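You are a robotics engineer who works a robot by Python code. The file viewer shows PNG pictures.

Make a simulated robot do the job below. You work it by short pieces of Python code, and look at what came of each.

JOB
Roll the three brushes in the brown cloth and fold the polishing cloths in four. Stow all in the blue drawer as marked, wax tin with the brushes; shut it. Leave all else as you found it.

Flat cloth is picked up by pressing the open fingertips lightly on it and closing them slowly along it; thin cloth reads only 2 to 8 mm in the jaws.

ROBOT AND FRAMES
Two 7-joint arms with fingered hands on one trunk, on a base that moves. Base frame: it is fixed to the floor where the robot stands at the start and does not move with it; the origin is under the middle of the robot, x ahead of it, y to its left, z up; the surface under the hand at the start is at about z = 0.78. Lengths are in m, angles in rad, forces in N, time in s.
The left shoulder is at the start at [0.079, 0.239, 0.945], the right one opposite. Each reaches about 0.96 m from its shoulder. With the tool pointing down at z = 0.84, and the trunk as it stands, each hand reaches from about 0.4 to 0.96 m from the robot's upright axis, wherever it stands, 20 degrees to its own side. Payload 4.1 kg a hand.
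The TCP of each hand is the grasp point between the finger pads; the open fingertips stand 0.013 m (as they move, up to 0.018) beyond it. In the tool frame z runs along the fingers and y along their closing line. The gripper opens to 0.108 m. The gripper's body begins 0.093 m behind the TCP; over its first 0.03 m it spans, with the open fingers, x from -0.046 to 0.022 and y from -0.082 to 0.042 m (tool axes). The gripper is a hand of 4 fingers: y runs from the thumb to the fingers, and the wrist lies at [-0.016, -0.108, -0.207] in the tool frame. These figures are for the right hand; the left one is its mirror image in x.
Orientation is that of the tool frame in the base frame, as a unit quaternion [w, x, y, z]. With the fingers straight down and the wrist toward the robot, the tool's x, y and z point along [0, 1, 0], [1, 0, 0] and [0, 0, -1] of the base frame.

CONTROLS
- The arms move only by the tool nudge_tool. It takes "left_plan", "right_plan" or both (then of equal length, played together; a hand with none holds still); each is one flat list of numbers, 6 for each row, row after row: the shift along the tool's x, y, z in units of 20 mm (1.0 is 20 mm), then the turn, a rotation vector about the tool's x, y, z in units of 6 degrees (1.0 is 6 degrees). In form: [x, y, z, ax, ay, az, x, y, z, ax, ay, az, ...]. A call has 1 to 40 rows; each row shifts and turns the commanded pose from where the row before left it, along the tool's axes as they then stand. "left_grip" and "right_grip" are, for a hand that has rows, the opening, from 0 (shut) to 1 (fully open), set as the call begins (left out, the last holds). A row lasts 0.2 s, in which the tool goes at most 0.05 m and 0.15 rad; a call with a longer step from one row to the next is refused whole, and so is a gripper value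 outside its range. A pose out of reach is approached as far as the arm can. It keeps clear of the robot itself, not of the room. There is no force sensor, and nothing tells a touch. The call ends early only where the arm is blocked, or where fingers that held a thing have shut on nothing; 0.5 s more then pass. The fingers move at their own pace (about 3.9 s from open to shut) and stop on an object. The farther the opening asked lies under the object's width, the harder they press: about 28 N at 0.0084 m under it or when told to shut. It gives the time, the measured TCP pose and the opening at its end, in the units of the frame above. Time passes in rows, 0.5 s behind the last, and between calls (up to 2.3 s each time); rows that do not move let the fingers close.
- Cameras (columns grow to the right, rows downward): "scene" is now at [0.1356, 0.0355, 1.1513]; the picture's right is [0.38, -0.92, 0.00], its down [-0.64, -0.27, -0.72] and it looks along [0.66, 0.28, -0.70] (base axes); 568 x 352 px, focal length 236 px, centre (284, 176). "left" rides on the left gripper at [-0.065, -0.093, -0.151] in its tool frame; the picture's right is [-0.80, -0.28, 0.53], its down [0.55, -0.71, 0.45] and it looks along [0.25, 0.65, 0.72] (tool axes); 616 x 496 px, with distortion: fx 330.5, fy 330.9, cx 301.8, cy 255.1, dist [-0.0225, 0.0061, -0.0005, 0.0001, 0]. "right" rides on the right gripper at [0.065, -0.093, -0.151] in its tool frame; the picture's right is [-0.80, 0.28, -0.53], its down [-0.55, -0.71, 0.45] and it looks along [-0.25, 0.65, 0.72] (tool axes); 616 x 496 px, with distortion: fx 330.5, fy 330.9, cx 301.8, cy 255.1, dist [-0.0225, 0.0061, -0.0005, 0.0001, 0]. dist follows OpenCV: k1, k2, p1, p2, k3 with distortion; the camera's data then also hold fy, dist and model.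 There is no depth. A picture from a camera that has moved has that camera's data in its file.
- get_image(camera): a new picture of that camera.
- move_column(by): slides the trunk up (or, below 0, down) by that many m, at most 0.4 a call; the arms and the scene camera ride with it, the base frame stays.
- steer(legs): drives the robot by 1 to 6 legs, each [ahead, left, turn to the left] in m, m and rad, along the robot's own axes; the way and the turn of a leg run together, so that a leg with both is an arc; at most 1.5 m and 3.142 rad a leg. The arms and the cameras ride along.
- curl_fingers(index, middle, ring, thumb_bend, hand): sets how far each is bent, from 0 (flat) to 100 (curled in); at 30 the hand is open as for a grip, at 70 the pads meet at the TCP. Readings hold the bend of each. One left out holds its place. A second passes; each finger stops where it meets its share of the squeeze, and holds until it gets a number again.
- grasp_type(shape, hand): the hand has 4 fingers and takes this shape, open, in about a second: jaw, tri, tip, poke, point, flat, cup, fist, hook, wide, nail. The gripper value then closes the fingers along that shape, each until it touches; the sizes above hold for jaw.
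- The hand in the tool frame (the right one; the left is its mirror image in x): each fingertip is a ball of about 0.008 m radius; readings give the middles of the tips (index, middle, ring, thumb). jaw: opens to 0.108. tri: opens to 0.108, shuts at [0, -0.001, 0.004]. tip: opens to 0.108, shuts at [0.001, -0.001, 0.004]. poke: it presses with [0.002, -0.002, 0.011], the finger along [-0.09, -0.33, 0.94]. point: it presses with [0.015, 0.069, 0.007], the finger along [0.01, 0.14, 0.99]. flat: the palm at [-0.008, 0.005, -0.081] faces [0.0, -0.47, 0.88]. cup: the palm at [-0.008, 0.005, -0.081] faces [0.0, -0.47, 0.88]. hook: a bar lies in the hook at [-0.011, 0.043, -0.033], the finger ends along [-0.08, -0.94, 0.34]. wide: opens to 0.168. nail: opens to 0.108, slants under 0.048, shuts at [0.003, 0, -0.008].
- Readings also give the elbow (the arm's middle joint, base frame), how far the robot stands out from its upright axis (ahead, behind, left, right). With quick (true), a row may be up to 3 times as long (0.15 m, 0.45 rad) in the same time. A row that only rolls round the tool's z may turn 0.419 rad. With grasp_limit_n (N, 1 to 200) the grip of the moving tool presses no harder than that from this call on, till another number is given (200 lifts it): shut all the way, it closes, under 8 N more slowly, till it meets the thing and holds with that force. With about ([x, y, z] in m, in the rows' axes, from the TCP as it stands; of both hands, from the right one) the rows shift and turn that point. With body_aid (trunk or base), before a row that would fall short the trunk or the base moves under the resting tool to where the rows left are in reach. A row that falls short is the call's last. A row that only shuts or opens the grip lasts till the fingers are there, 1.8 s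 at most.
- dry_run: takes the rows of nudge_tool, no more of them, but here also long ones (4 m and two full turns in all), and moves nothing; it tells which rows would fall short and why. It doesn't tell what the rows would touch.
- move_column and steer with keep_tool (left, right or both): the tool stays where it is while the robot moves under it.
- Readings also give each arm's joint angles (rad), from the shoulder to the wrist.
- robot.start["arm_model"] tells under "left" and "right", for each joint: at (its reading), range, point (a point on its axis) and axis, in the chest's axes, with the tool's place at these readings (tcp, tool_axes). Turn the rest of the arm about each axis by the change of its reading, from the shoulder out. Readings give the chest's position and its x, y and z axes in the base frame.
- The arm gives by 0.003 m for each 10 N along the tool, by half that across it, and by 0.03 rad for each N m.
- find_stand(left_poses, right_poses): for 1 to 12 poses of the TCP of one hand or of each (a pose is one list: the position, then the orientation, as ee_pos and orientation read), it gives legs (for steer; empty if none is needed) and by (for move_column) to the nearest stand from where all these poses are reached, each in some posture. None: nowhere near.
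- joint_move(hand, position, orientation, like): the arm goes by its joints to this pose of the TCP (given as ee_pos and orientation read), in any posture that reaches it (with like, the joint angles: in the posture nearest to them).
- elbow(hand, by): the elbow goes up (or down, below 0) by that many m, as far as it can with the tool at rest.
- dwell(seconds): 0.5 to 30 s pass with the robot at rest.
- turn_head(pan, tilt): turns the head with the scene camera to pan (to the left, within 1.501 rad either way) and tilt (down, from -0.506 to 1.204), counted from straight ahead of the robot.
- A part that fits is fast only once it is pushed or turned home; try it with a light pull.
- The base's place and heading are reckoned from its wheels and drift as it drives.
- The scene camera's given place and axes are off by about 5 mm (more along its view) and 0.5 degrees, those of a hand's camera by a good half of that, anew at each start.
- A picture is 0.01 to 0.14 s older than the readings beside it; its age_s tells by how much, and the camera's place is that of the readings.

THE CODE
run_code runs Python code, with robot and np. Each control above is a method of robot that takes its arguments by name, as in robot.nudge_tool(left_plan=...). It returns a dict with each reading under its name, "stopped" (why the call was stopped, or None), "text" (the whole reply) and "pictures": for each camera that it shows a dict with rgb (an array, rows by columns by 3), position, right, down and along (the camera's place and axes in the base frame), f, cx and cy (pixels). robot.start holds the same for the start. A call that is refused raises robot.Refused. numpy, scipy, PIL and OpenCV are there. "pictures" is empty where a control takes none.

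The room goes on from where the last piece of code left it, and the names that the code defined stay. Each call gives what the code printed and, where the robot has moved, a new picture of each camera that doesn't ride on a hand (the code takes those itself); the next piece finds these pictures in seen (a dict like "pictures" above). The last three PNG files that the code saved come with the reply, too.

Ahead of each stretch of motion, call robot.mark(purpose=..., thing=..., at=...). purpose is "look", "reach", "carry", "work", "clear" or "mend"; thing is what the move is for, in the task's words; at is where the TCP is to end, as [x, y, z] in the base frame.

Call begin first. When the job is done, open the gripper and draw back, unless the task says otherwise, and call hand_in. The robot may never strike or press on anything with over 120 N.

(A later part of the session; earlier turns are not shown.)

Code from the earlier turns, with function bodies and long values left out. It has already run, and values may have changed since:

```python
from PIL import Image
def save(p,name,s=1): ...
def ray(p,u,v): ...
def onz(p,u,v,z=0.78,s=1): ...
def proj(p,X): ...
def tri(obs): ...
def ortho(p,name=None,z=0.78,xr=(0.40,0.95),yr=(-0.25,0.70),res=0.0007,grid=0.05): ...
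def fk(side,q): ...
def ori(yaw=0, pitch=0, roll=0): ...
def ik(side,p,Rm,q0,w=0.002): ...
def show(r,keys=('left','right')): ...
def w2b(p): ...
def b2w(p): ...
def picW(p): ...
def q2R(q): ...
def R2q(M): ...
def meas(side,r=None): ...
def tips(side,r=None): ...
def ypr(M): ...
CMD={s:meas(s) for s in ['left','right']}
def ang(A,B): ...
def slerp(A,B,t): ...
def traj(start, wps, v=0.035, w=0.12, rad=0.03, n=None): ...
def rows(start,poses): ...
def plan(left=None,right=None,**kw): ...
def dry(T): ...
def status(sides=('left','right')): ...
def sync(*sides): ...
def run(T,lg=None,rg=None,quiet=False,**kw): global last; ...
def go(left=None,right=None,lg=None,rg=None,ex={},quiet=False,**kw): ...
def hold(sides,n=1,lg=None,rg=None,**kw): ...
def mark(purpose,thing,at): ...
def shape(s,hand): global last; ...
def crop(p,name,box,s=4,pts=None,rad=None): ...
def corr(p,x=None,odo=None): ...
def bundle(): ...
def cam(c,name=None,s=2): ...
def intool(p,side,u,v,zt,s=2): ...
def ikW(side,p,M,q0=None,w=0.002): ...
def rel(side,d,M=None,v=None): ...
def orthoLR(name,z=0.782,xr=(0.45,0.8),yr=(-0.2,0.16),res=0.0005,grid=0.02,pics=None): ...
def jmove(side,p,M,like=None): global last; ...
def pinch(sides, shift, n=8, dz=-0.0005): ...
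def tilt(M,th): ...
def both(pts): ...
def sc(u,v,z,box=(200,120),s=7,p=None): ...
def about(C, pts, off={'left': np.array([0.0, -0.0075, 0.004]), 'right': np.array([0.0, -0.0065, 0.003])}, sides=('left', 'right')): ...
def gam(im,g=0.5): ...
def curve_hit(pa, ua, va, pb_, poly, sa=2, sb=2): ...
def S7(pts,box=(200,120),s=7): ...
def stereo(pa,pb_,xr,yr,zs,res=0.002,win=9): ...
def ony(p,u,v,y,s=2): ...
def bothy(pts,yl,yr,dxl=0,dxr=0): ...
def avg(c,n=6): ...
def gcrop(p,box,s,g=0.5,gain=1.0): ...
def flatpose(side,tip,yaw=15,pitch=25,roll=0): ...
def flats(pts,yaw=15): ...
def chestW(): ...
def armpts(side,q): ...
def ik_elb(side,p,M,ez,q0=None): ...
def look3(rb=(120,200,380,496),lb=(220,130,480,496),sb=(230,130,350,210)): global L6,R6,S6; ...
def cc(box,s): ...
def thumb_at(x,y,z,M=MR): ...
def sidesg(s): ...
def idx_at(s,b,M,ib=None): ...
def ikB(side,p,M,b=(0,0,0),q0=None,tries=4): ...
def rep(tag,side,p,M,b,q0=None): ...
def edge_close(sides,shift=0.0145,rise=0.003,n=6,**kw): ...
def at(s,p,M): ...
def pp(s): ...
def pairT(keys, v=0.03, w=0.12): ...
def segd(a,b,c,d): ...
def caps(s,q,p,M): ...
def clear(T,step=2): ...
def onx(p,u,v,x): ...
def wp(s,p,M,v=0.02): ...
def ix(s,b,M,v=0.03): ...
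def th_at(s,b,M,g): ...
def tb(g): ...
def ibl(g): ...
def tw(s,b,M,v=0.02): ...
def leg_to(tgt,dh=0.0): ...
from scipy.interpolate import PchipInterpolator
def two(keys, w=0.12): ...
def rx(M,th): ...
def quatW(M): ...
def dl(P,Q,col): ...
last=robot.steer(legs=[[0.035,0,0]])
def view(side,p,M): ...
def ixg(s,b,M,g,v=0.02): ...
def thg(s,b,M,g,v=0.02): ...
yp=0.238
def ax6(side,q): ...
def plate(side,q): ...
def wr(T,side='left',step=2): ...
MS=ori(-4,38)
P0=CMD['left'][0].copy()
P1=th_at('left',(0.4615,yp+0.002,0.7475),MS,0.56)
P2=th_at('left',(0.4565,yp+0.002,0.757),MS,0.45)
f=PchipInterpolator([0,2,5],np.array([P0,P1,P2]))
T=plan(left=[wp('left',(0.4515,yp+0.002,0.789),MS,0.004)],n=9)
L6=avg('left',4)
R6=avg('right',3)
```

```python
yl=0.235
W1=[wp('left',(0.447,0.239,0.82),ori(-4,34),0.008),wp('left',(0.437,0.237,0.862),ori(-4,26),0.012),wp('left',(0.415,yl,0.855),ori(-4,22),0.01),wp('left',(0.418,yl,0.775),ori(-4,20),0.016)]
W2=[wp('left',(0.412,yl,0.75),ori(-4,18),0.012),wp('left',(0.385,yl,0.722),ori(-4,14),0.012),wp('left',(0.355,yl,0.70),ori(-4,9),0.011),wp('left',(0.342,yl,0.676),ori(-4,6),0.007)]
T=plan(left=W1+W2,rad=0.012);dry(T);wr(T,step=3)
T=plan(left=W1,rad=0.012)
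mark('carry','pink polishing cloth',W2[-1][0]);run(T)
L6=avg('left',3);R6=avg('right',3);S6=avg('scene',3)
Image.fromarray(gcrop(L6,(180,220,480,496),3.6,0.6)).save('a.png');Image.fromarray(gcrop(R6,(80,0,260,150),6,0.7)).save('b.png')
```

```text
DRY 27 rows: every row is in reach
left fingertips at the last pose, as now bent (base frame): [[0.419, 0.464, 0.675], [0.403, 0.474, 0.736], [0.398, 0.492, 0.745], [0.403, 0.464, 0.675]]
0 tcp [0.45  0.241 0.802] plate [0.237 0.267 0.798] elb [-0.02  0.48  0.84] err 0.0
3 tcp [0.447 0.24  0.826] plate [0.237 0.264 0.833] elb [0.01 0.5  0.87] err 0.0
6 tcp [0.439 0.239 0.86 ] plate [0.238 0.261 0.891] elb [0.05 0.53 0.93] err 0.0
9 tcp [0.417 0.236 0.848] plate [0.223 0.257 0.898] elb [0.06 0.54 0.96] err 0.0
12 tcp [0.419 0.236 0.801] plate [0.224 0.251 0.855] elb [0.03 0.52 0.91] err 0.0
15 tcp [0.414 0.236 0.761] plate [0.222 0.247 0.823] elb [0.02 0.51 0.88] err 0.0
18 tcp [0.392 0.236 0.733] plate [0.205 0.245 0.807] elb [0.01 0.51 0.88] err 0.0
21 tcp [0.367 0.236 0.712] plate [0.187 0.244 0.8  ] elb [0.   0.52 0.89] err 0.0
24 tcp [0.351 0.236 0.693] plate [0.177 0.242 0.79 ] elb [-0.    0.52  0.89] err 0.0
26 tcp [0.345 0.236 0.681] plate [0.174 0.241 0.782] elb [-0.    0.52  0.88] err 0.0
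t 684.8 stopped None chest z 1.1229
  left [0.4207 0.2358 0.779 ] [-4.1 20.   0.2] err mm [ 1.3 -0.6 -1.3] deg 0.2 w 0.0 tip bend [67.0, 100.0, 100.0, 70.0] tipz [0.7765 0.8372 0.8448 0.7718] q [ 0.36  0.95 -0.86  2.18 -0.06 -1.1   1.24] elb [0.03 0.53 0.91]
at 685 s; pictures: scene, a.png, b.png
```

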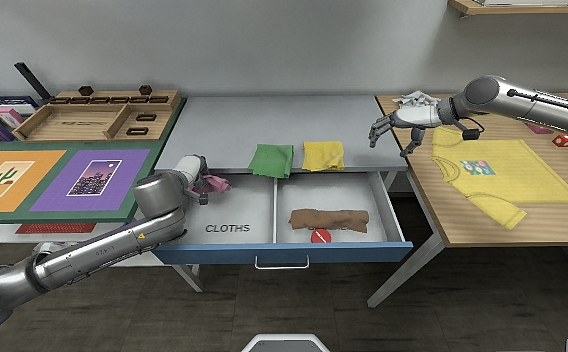

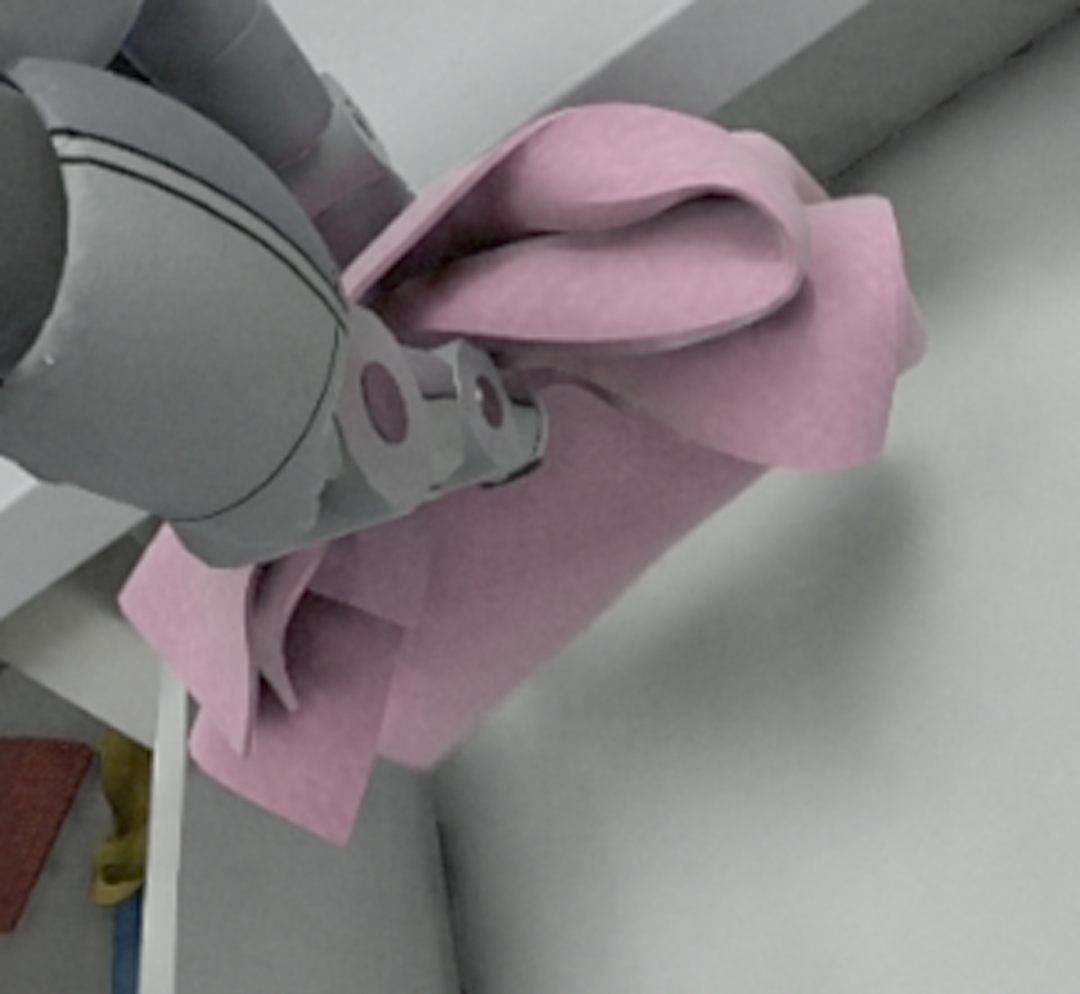

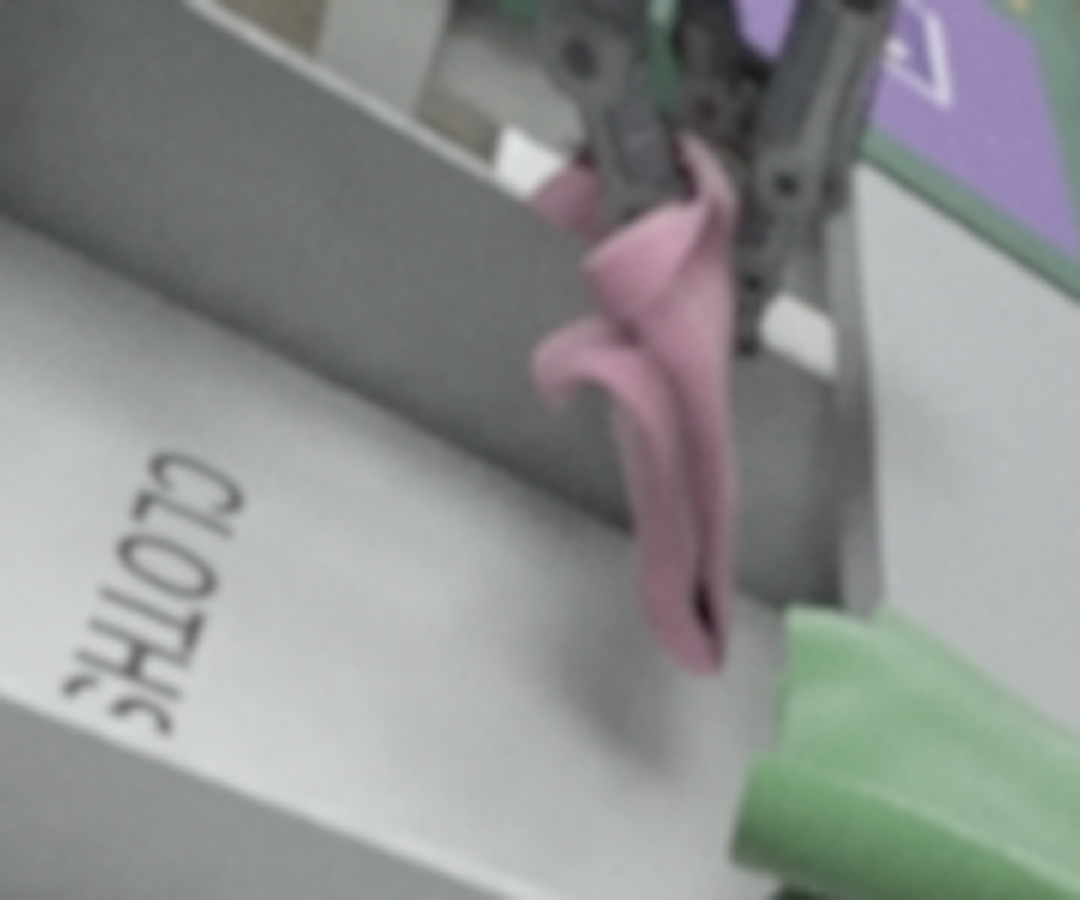

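```python
yl=0.232
W2=[wp('left',(0.414,yl,0.755),ori(-4,18),0.011),wp('left',(0.385,yl,0.732),ori(-4,14),0.012),wp('left',(0.352,yl,0.716),ori(-4,10),0.012),wp('left',(0.325,yl,0.708),ori(-4,9),0.011)]
T=plan(left=W2,rad=0.012);wr(T,step=4);run(T)
L6=avg('left',3);R6=avg('right',3);S6=avg('scene',3)
Image.fromarray(gcrop(L6,(180,180,500,496),3.2,0.6)).save('a.png');Image.fromarray(gcrop(R6,(40,0,220,150),6,0.7)).save('b.png')
```

```text
0 tcp [0.417 0.235 0.77 ] plate [0.224 0.246 0.831] elb [0.02 0.51 0.89] err 0.0
4 tcp [0.388 0.233 0.738] plate [0.202 0.242 0.815] elb [0.01 0.51 0.89] err 0.0
8 tcp [0.347 0.233 0.719] plate [0.169 0.241 0.809] elb [-0.    0.52  0.89] err 0.0
10 tcp [0.327 0.233 0.713] plate [0.151 0.241 0.805] elb [-0.02  0.53  0.89] err 0.0
t 688.0 stopped None chest z 1.1224
  left [0.3285 0.233  0.7122] [-4.   8.8 -0.2] err mm [ 1.1 -0.4 -0.7] deg 0.3 w 0.0 tip bend [67.0, 100.0, 100.0, 70.0] tipz [0.7083 0.7738 0.7821 0.7068] q [ 0.23  0.98 -0.95  2.27 -0.04 -1.18  1.26] elb [-0.01  0.53  0.9 ]
at 688 s; pictures: scene, a.png, b.png
```

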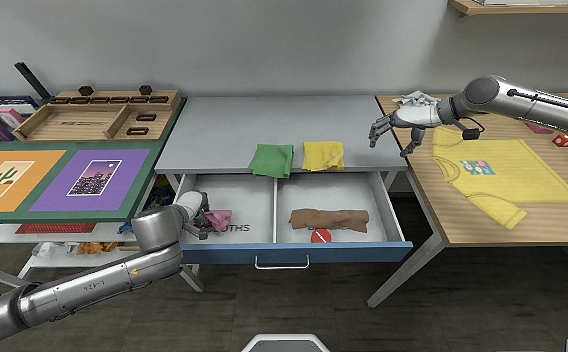

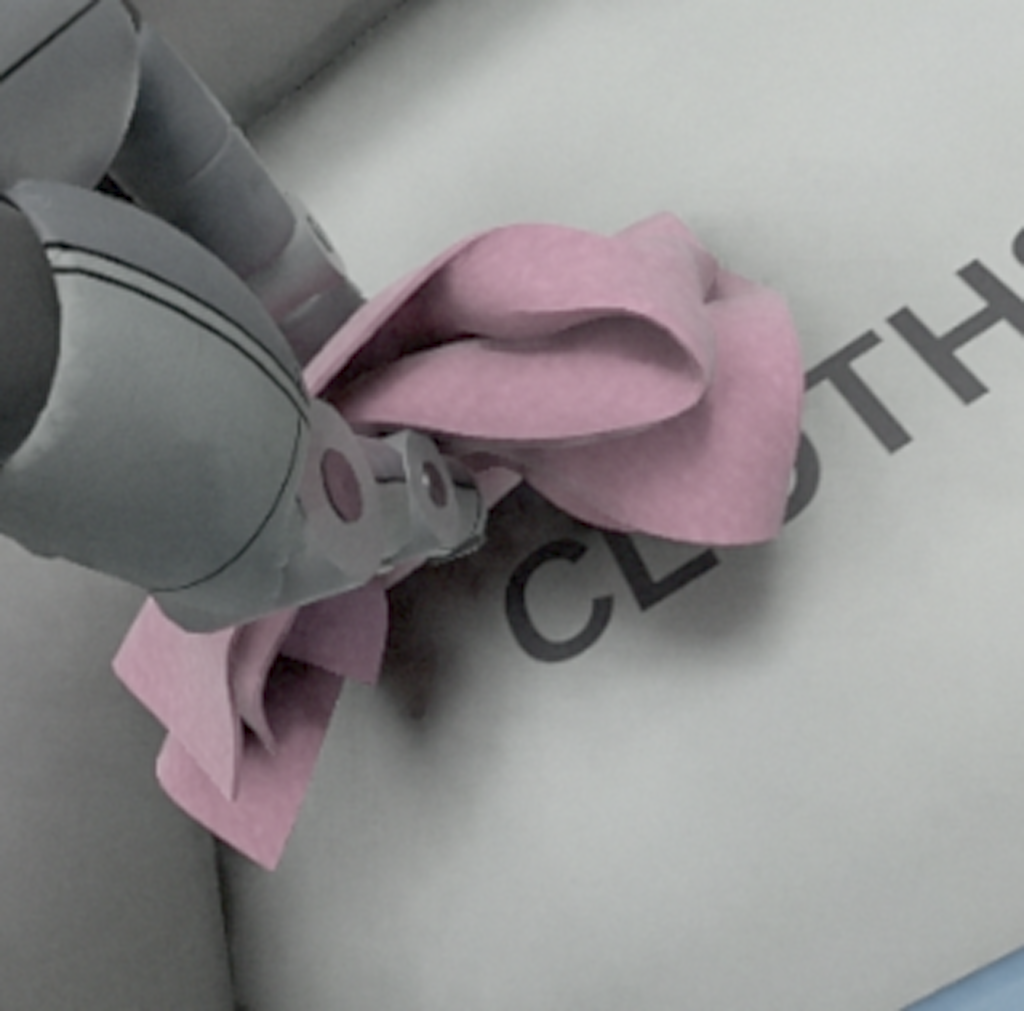

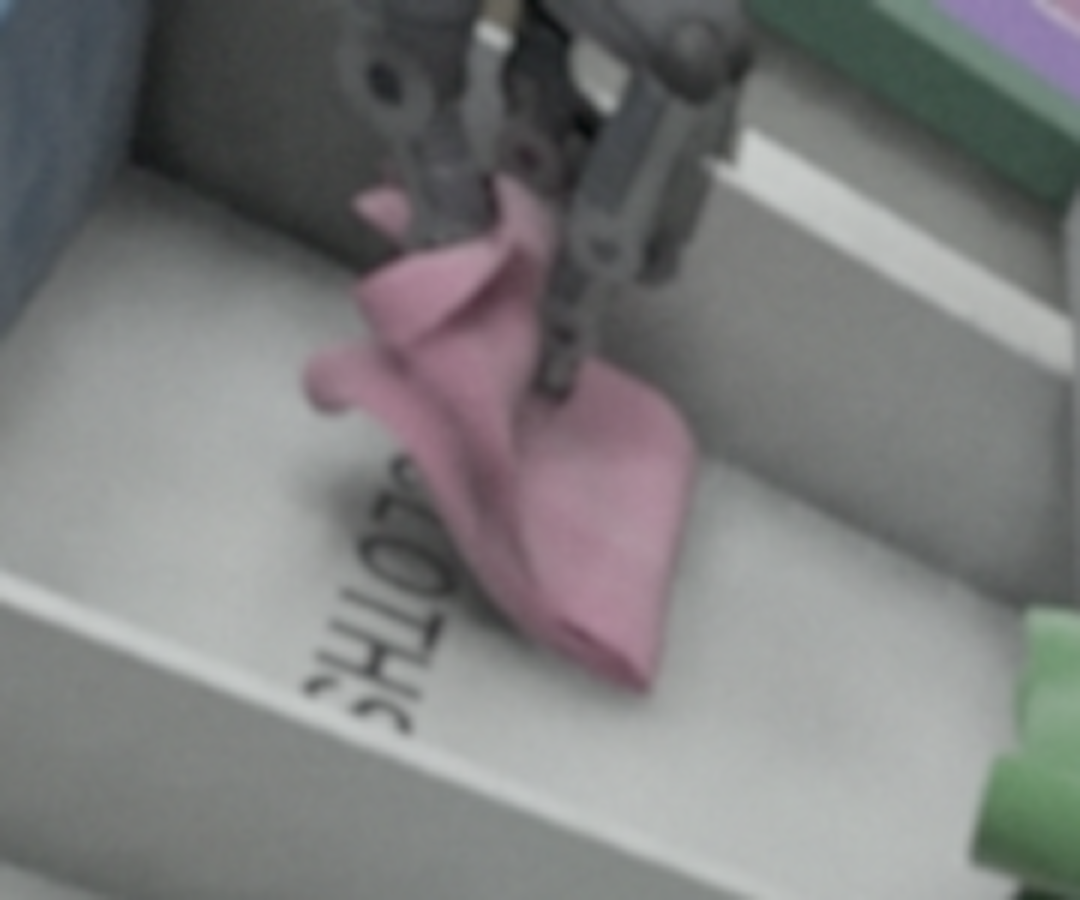

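```python
M6=ori(-4,9)
T=plan(left=[wp('left',(0.324,0.242,0.698),M6,0.007),wp('left',(0.338,0.237,0.683),M6,0.007),wp('left',(0.360,0.230,0.674),M6,0.007)],rad=0.006);wr(T,step=4);run(T)
print(tips('left')[[0,3]].round(4))
L6=avg('left',3);R6=avg('right',3);S6=avg('scene',3)
Image.fromarray(gcrop(L6,(150,180,500,496),3.2,0.6)).save('a.png');Image.fromarray(gcrop(R6,(40,0,220,150),6,0.7)).save('b.png')
```

```text
0 tcp [0.327 0.238 0.708] plate [0.151 0.247 0.8  ] elb [-0.02  0.53  0.89] err 0.0
4 tcp [0.34  0.239 0.689] plate [0.163 0.245 0.782] elb [-0.02  0.52  0.88] err 0.0
8 tcp [0.362 0.231 0.679] plate [0.185 0.234 0.772] elb [-0.01  0.5   0.86] err 0.0
t 690.3 stopped None chest z 1.1224
  left [0.3633 0.2303 0.6791] [-3.9  8.7 -0.1] err mm [ 0.9 -1.   0.2] deg 0.4 w 0.0 tip bend [66.0, 100.0, 100.0, 70.0] tipz [0.6752 0.7407 0.749  0.6742] q [ 0.27  0.91 -0.95  2.11 -0.04 -1.1   1.24] elb [0.01 0.52 0.88]
[[0.3697 0.2286 0.6752]
 [0.3542 0.2302 0.6742]]
at 690 s; pictures: scene, a.png, b.png
```

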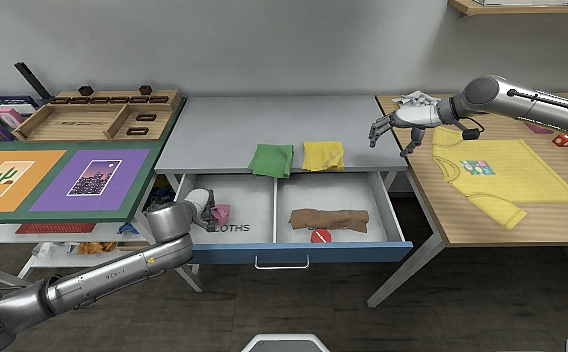

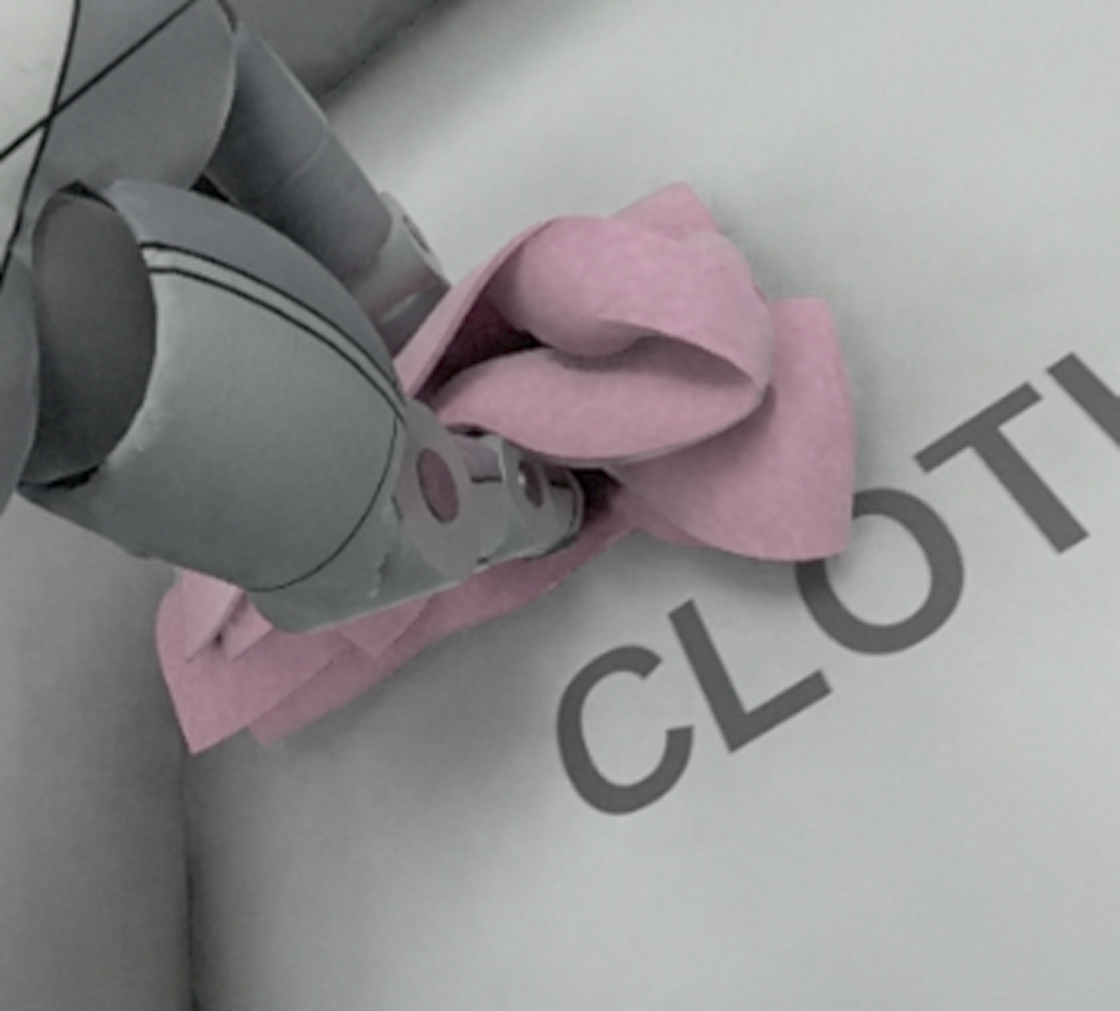

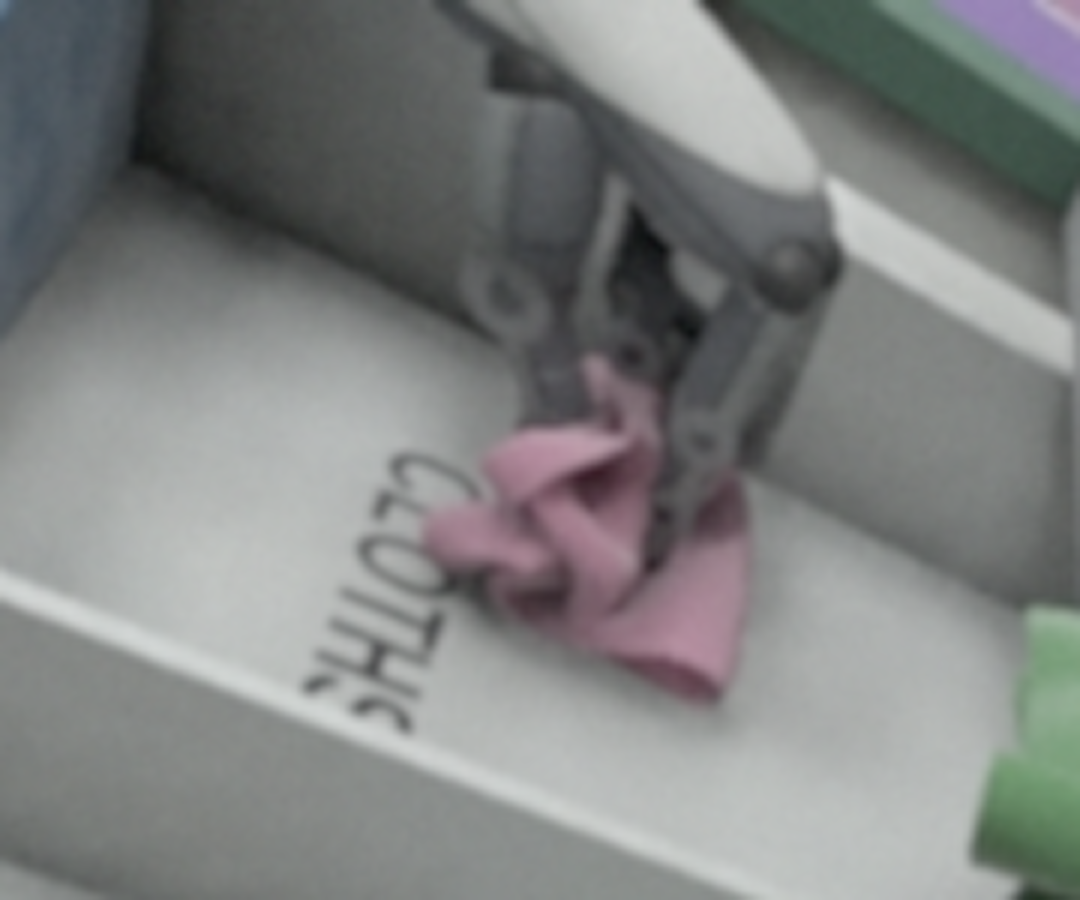

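```python
cb=cc((40,0,220,150),6)
print('crease',onz(R6,*cb(718,690),0.668).round(3),onz(R6,*cb(745,490),0.668).round(3))
mark('mend','pink polishing cloth',at('left',(0.322,0.230,0.677),M6))
T=plan(left=[wp('left',(0.345,0.231,0.681),M6,0.006),wp('left',(0.322,0.231,0.678),ori(-4,10),0.006)],rad=0.006);wr(T,step=4);run(T)
L6=avg('left',3);R6=avg('right',3);S6=avg('scene',3)
Image.fromarray(gcrop(L6,(150,180,500,496),3.2,0.6)).save('a.png');Image.fromarray(gcrop(R6,(40,0,220,150),6,0.7)).save('b.png')
```

```text
crease [0.4   0.184 0.668] [0.398 0.302 0.668]
0 tcp [0.357 0.232 0.681] plate [0.18  0.235 0.775] elb [-0.01  0.5   0.86] err 0.0
4 tcp [0.335 0.232 0.684] plate [0.158 0.237 0.776] elb [-0.03  0.51  0.86] err 0.0
6 tcp [0.324 0.232 0.683] plate [0.146 0.238 0.773] elb [-0.04  0.51  0.86] err 0.0
t 692.2 stopped None chest z 1.1229
  left [0.3259 0.2316 0.6821] [-4.1  9.8 -0.1] err mm [ 1.6 -0.8 -0.9] deg 0.3 w 0.0 tip bend [66.0, 100.0, 100.0, 70.0] tipz [0.6782 0.7435 0.7517 0.677 ] q [ 0.18  0.93 -0.96  2.2  -0.13 -1.11  1.27] elb [-0.02  0.53  0.88]
at 692 s; pictures: scene, a.png, b.png
```

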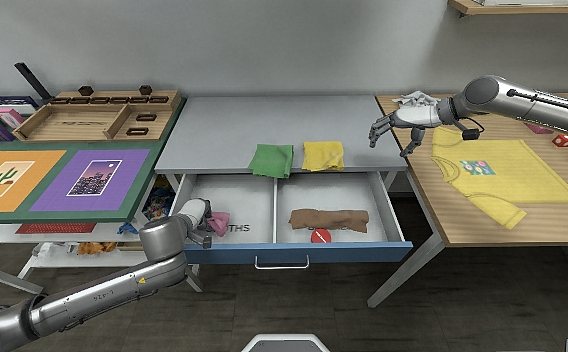

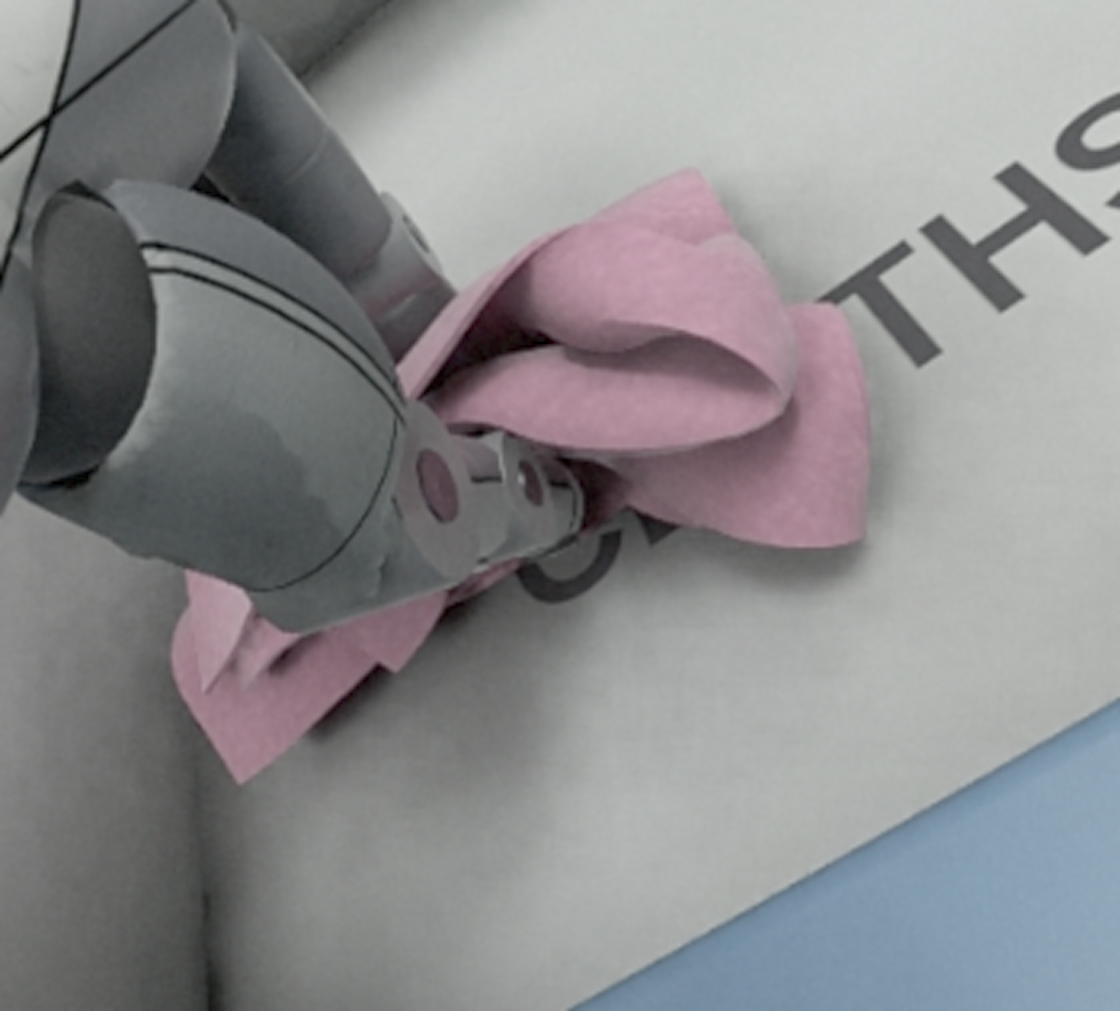

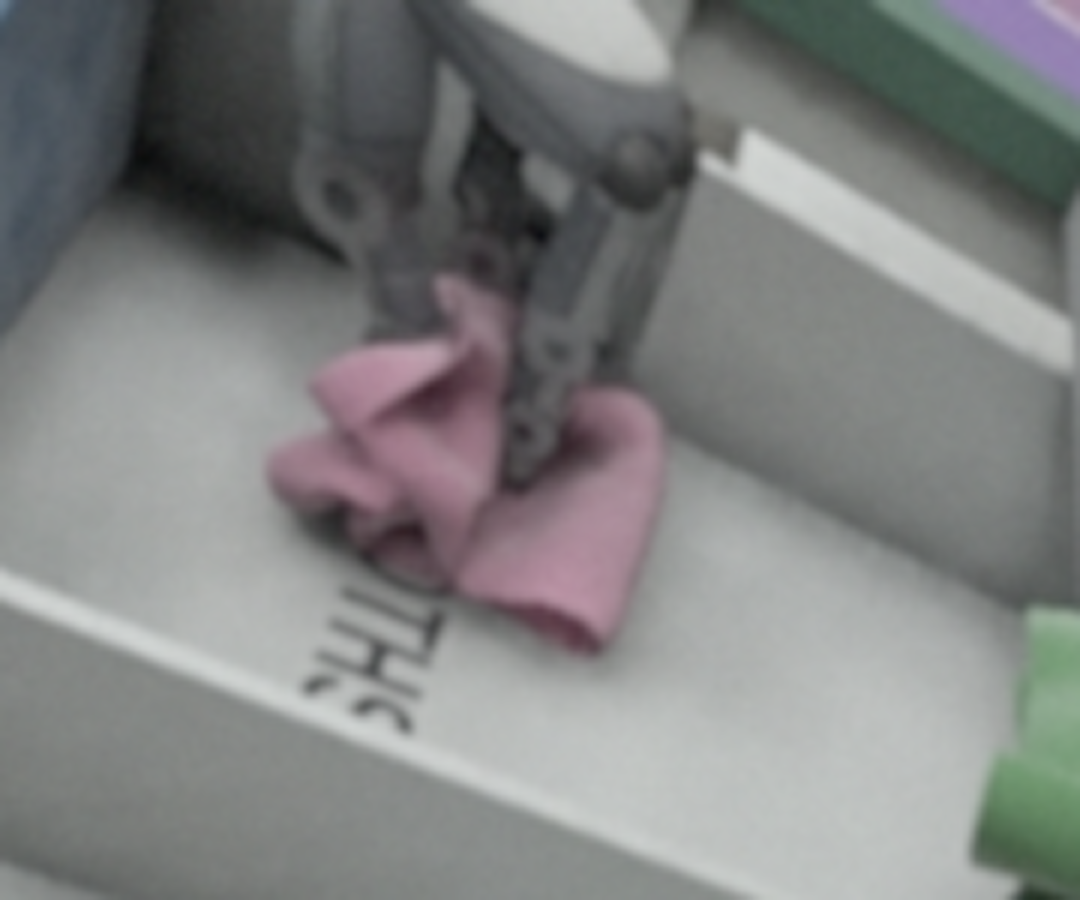

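```python
mark('mend','pink polishing cloth',at('left',(0.418,0.232,0.77),ori(-4,18)))
T=plan(left=[wp('left',(0.335,0.232,0.73),ori(-4,12),0.014),wp('left',(0.375,0.232,0.775),ori(-4,16),0.016),wp('left',(0.418,0.232,0.772),ori(-4,19),0.014)],rad=0.02);wr(T,step=4);run(T)
L6=avg('left',3);R6=avg('right',3);S6=avg('scene',3)
Image.fromarray(gcrop(L6,(150,180,500,496),3.2,0.6)).save('a.png');Image.fromarray(gcrop(R6,(80,0,260,150),6,0.7)).save('b.png')
```

```text
0 tcp [0.327 0.233 0.696] plate [0.148 0.239 0.784] elb [-0.04  0.51  0.87] err 0.0
4 tcp [0.347 0.233 0.746] plate [0.164 0.244 0.826] elb [-0.01  0.53  0.9 ] err 0.0
8 tcp [0.393 0.233 0.779] plate [0.203 0.246 0.845] elb [0.02 0.53 0.91] err 0.0
10 tcp [0.419 0.233 0.777] plate [0.226 0.245 0.838] elb [0.03 0.51 0.89] err 0.0
t 694.9 stopped None chest z 1.123
  left [0.421  0.2331 0.7757] [-4.1 18.8  0.1] err mm [ 1.6 -0.3 -1.5] deg 0.2 w 0.0 tip bend [66.0, 100.0, 100.0, 70.0] tipz [0.7731 0.8344 0.842  0.7693] q [ 0.37  0.95 -0.88  2.17 -0.04 -1.12  1.24] elb [0.04 0.52 0.91]
at 695 s; pictures: scene, a.png, b.png
```

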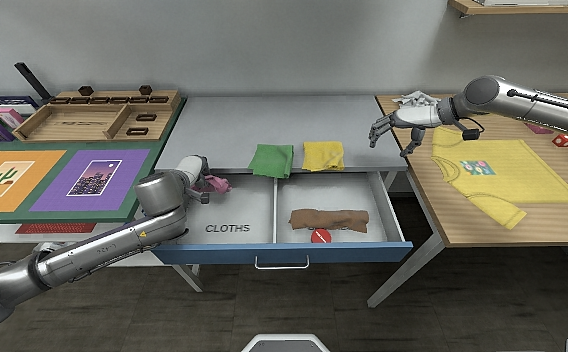

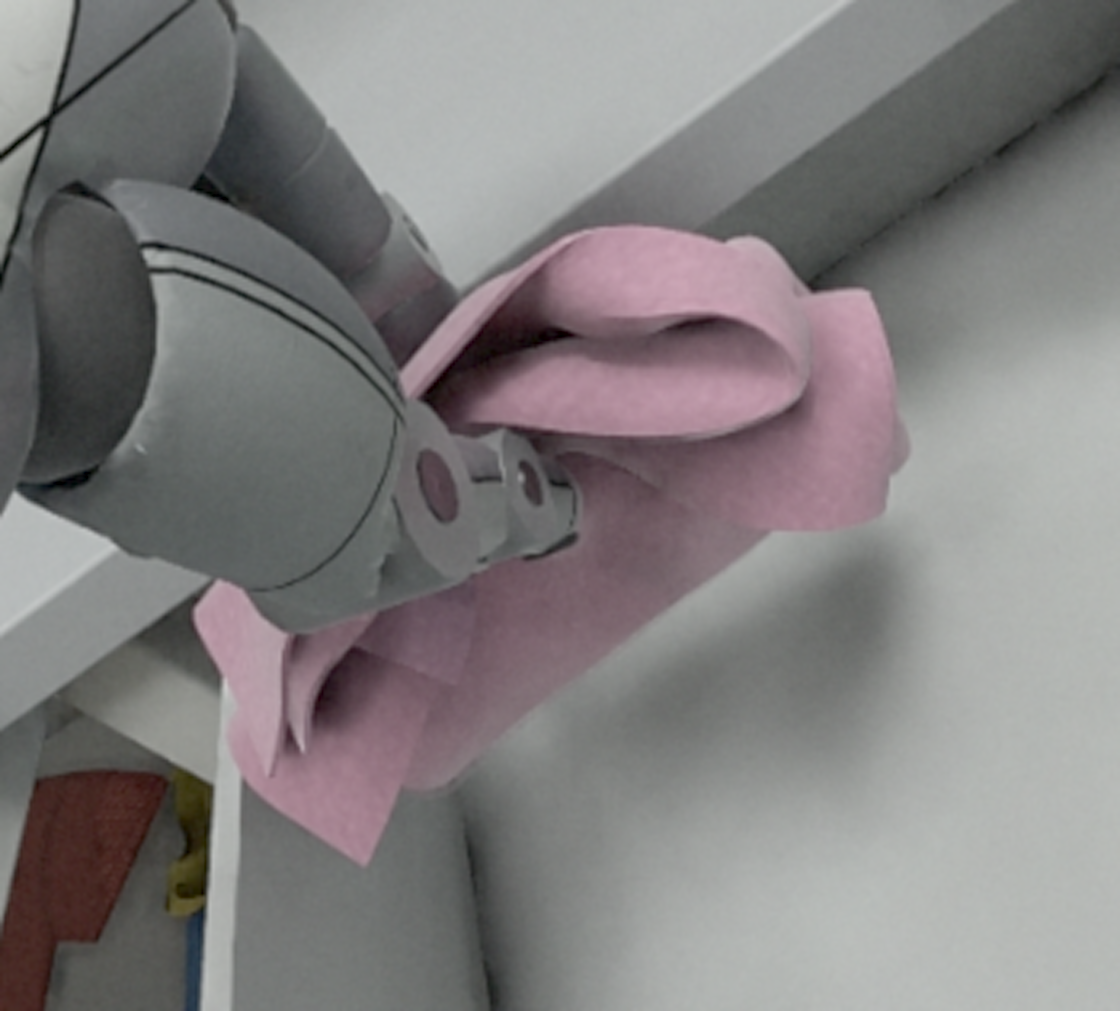

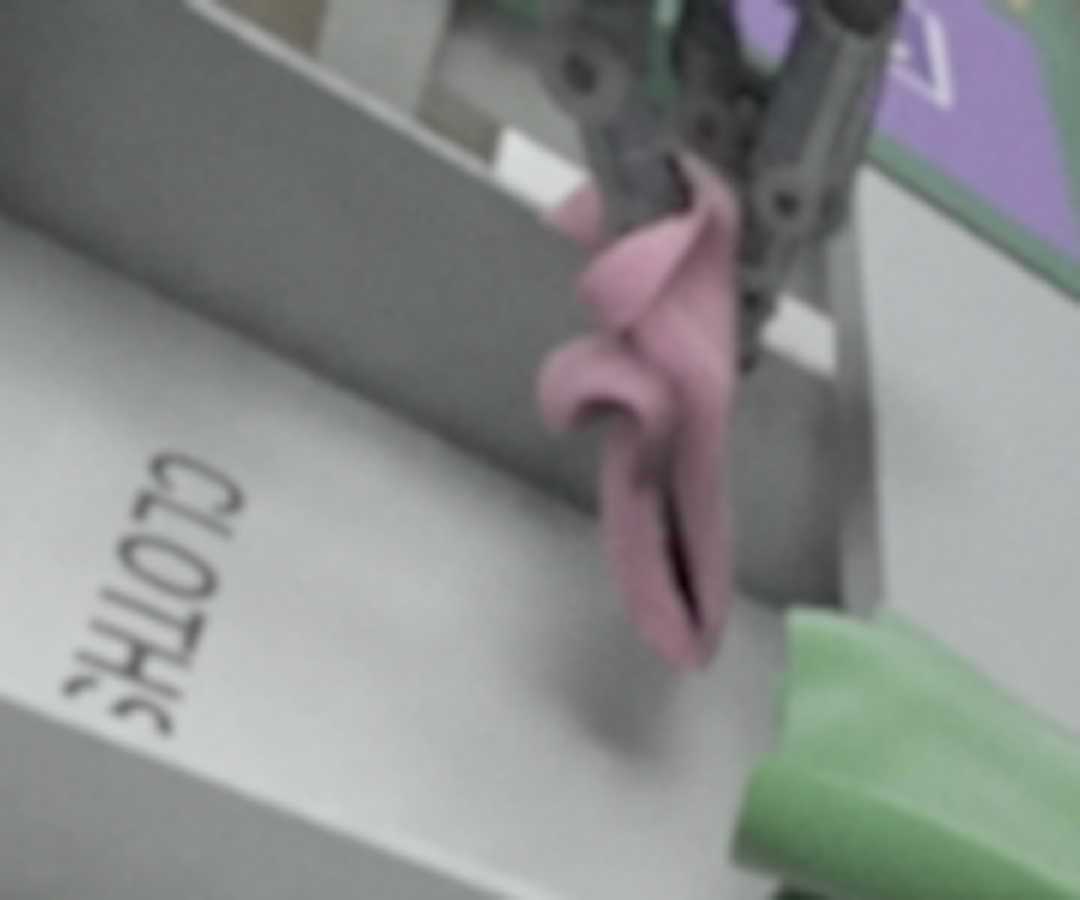

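```python
yl=0.234
W2=[wp('left',(0.413,yl,0.753),ori(-4,18),0.011),wp('left',(0.385,yl,0.729),ori(-4,15),0.012),wp('left',(0.352,yl,0.709),ori(-4,12),0.012),wp('left',(0.333,yl,0.691),ori(-4,11),0.009),wp('left',(0.326,yl,0.676),ori(-4,11),0.006)]
T=plan(left=W2,rad=0.012);wr(T,step=4)
mark('carry','pink polishing cloth',T['left'][-1][0]);run(T)
L6=avg('left',3);R6=avg('right',3);S6=avg('scene',3)
Image.fromarray(gcrop(L6,(150,180,500,496),3.2,0.6)).save('a.png');Image.fromarray(gcrop(R6,(40,0,220,150),6,0.7)).save('b.png')
```

```text
0 tcp [0.417 0.234 0.767] plate [0.224 0.245 0.829] elb [0.02 0.51 0.89] err 0.0
4 tcp [0.386 0.235 0.734] plate [0.199 0.244 0.808] elb [0.   0.51 0.88] err 0.0
8 tcp [0.349 0.235 0.709] plate [0.167 0.243 0.793] elb [-0.02  0.52  0.88] err 0.0
12 tcp [0.331 0.235 0.686] plate [0.15  0.242 0.773] elb [-0.04  0.51  0.87] err 0.0
13 tcp [0.328 0.235 0.681] plate [0.148 0.242 0.767] elb [-0.04  0.51  0.86] err 0.0
t 698.4 stopped None chest z 1.1227
  left [0.3293 0.2343 0.6814] [-4.1 11.2 -0.1] err mm [ 1.1 -1.1  0.4] deg 0.2 w 0.0 tip bend [66.0, 100.0, 100.0, 70.0] tipz [0.6777 0.7424 0.7506 0.6761] q [ 0.18  0.94 -0.96  2.18 -0.16 -1.08  1.28] elb [-0.03  0.53  0.88]
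at 698 s; pictures: scene, a.png, b.png
```

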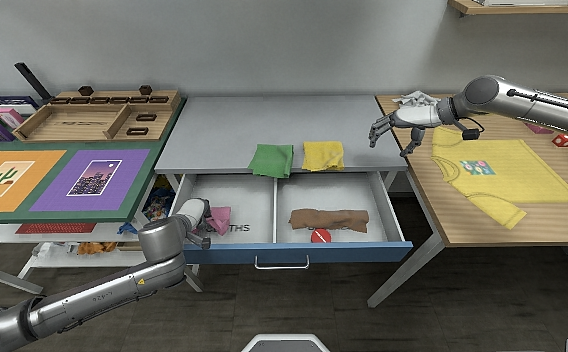

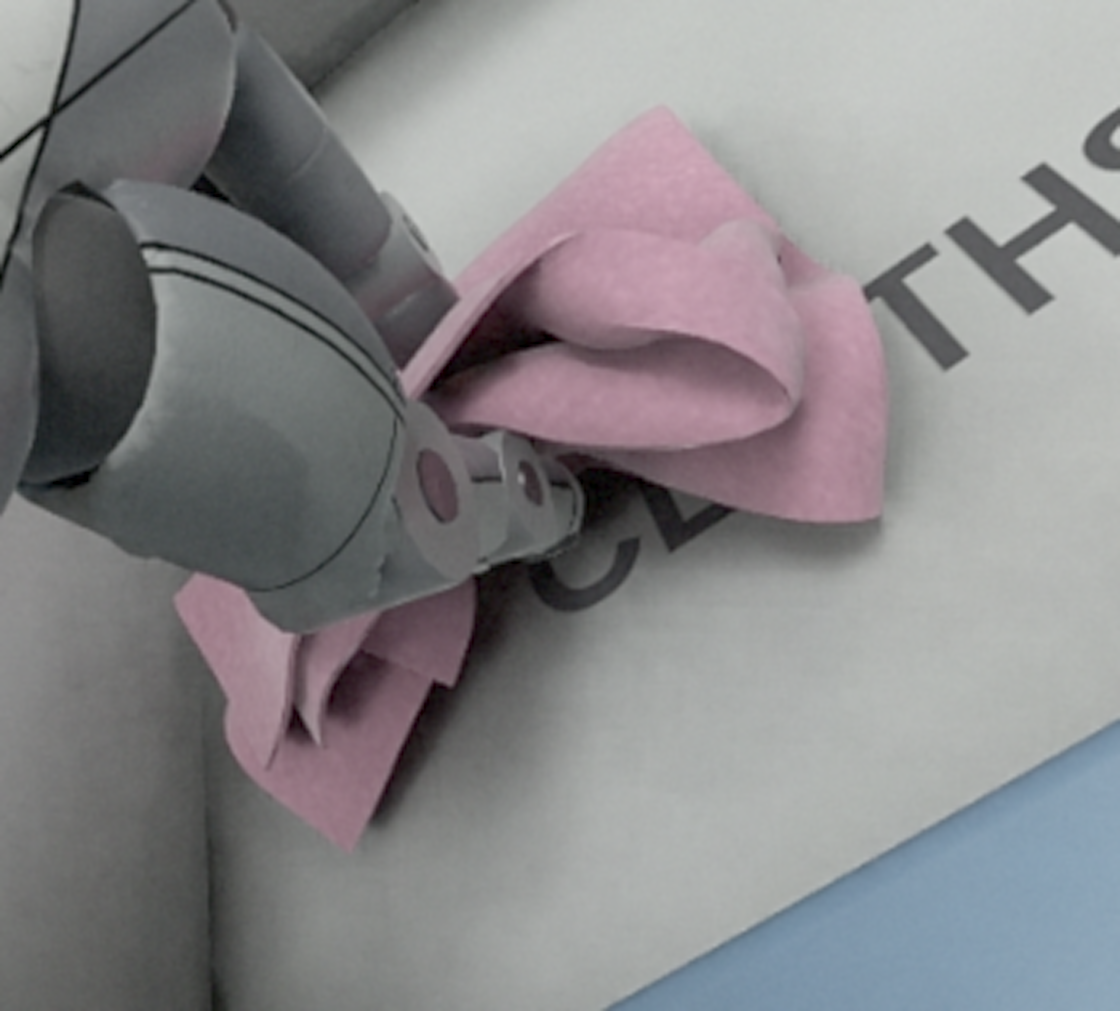

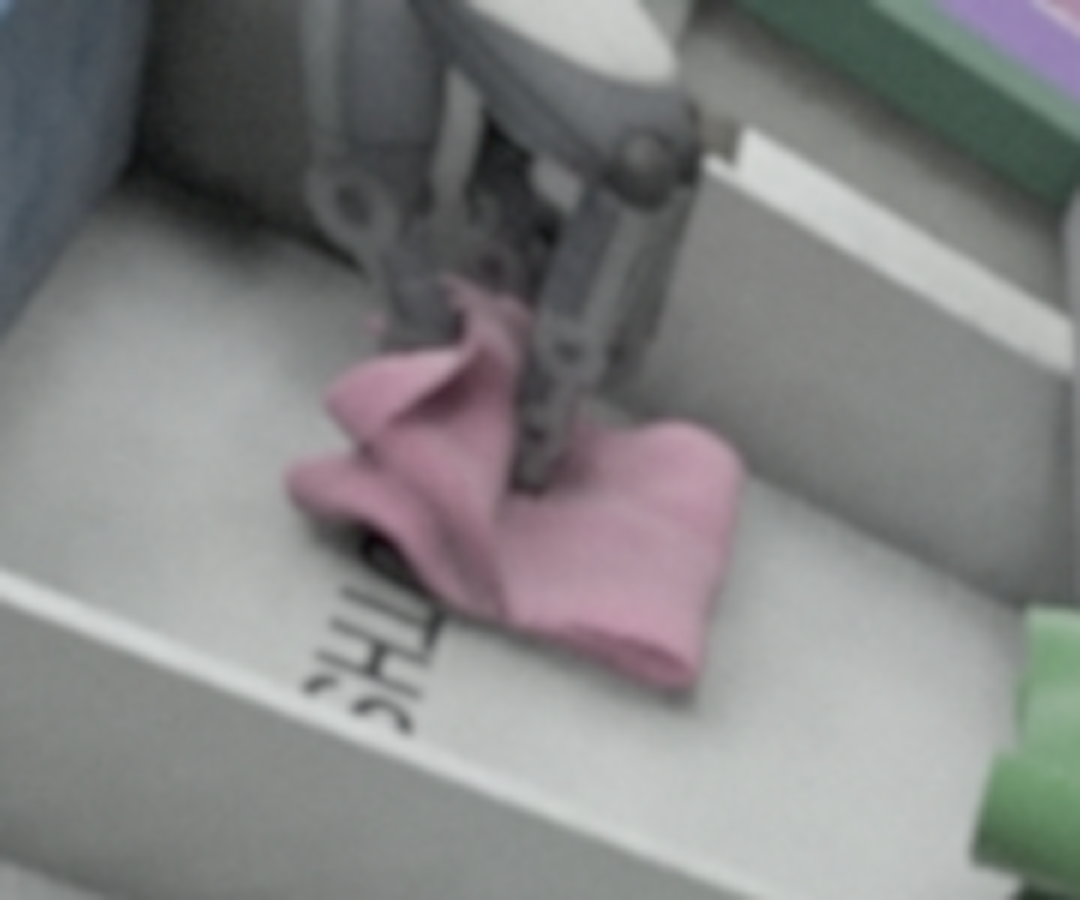

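```python
mark('clear','pink polishing cloth',(0.30,0.23,0.80))
T=plan(left=[((0.304,yl+0.001,0.680),ori(-4,3),0.003)],n=9);wr(T,step=4);run(T,lg=0.5);print(tips('left')[[0,3]].round(4))
L6=avg('left',2);R6=avg('right',2);a=np.hstack([gcrop(L6,(150,180,500,496),2.2,0.6)[:690],gcrop(R6,(40,0,220,150),4.6,0.7)[:690]]);Image.fromarray(a).save('a.png')
```

```text
0 tcp [0.325 0.235 0.681] plate [0.147 0.242 0.77 ] elb [-0.04  0.51  0.87] err 0.0
4 tcp [0.315 0.235 0.68 ] plate [0.143 0.241 0.78 ] elb [-0.03  0.52  0.88] err 0.0
8 tcp [0.304 0.235 0.68 ] plate [0.139 0.241 0.79 ] elb [-0.02  0.53  0.89] err 0.0
t 700.6 stopped None chest z 1.1226
  left [0.305  0.2352 0.6792] [-4.2  3.  -0.3] err mm [ 1.   0.2 -0.8] deg 0.3 w 0.0563 tip bend [50.0, 93.0, 95.0, 48.0] tipz [0.6778 0.73   0.7394 0.6746] q [ 0.21  0.97 -0.97  2.25  0.02 -1.18  1.24] elb [-0.01  0.53  0.9 ]
[[0.34   0.2325 0.6778]
 [0.2708 0.2406 0.6746]]
at 701 s; pictures: scene, a.png
```

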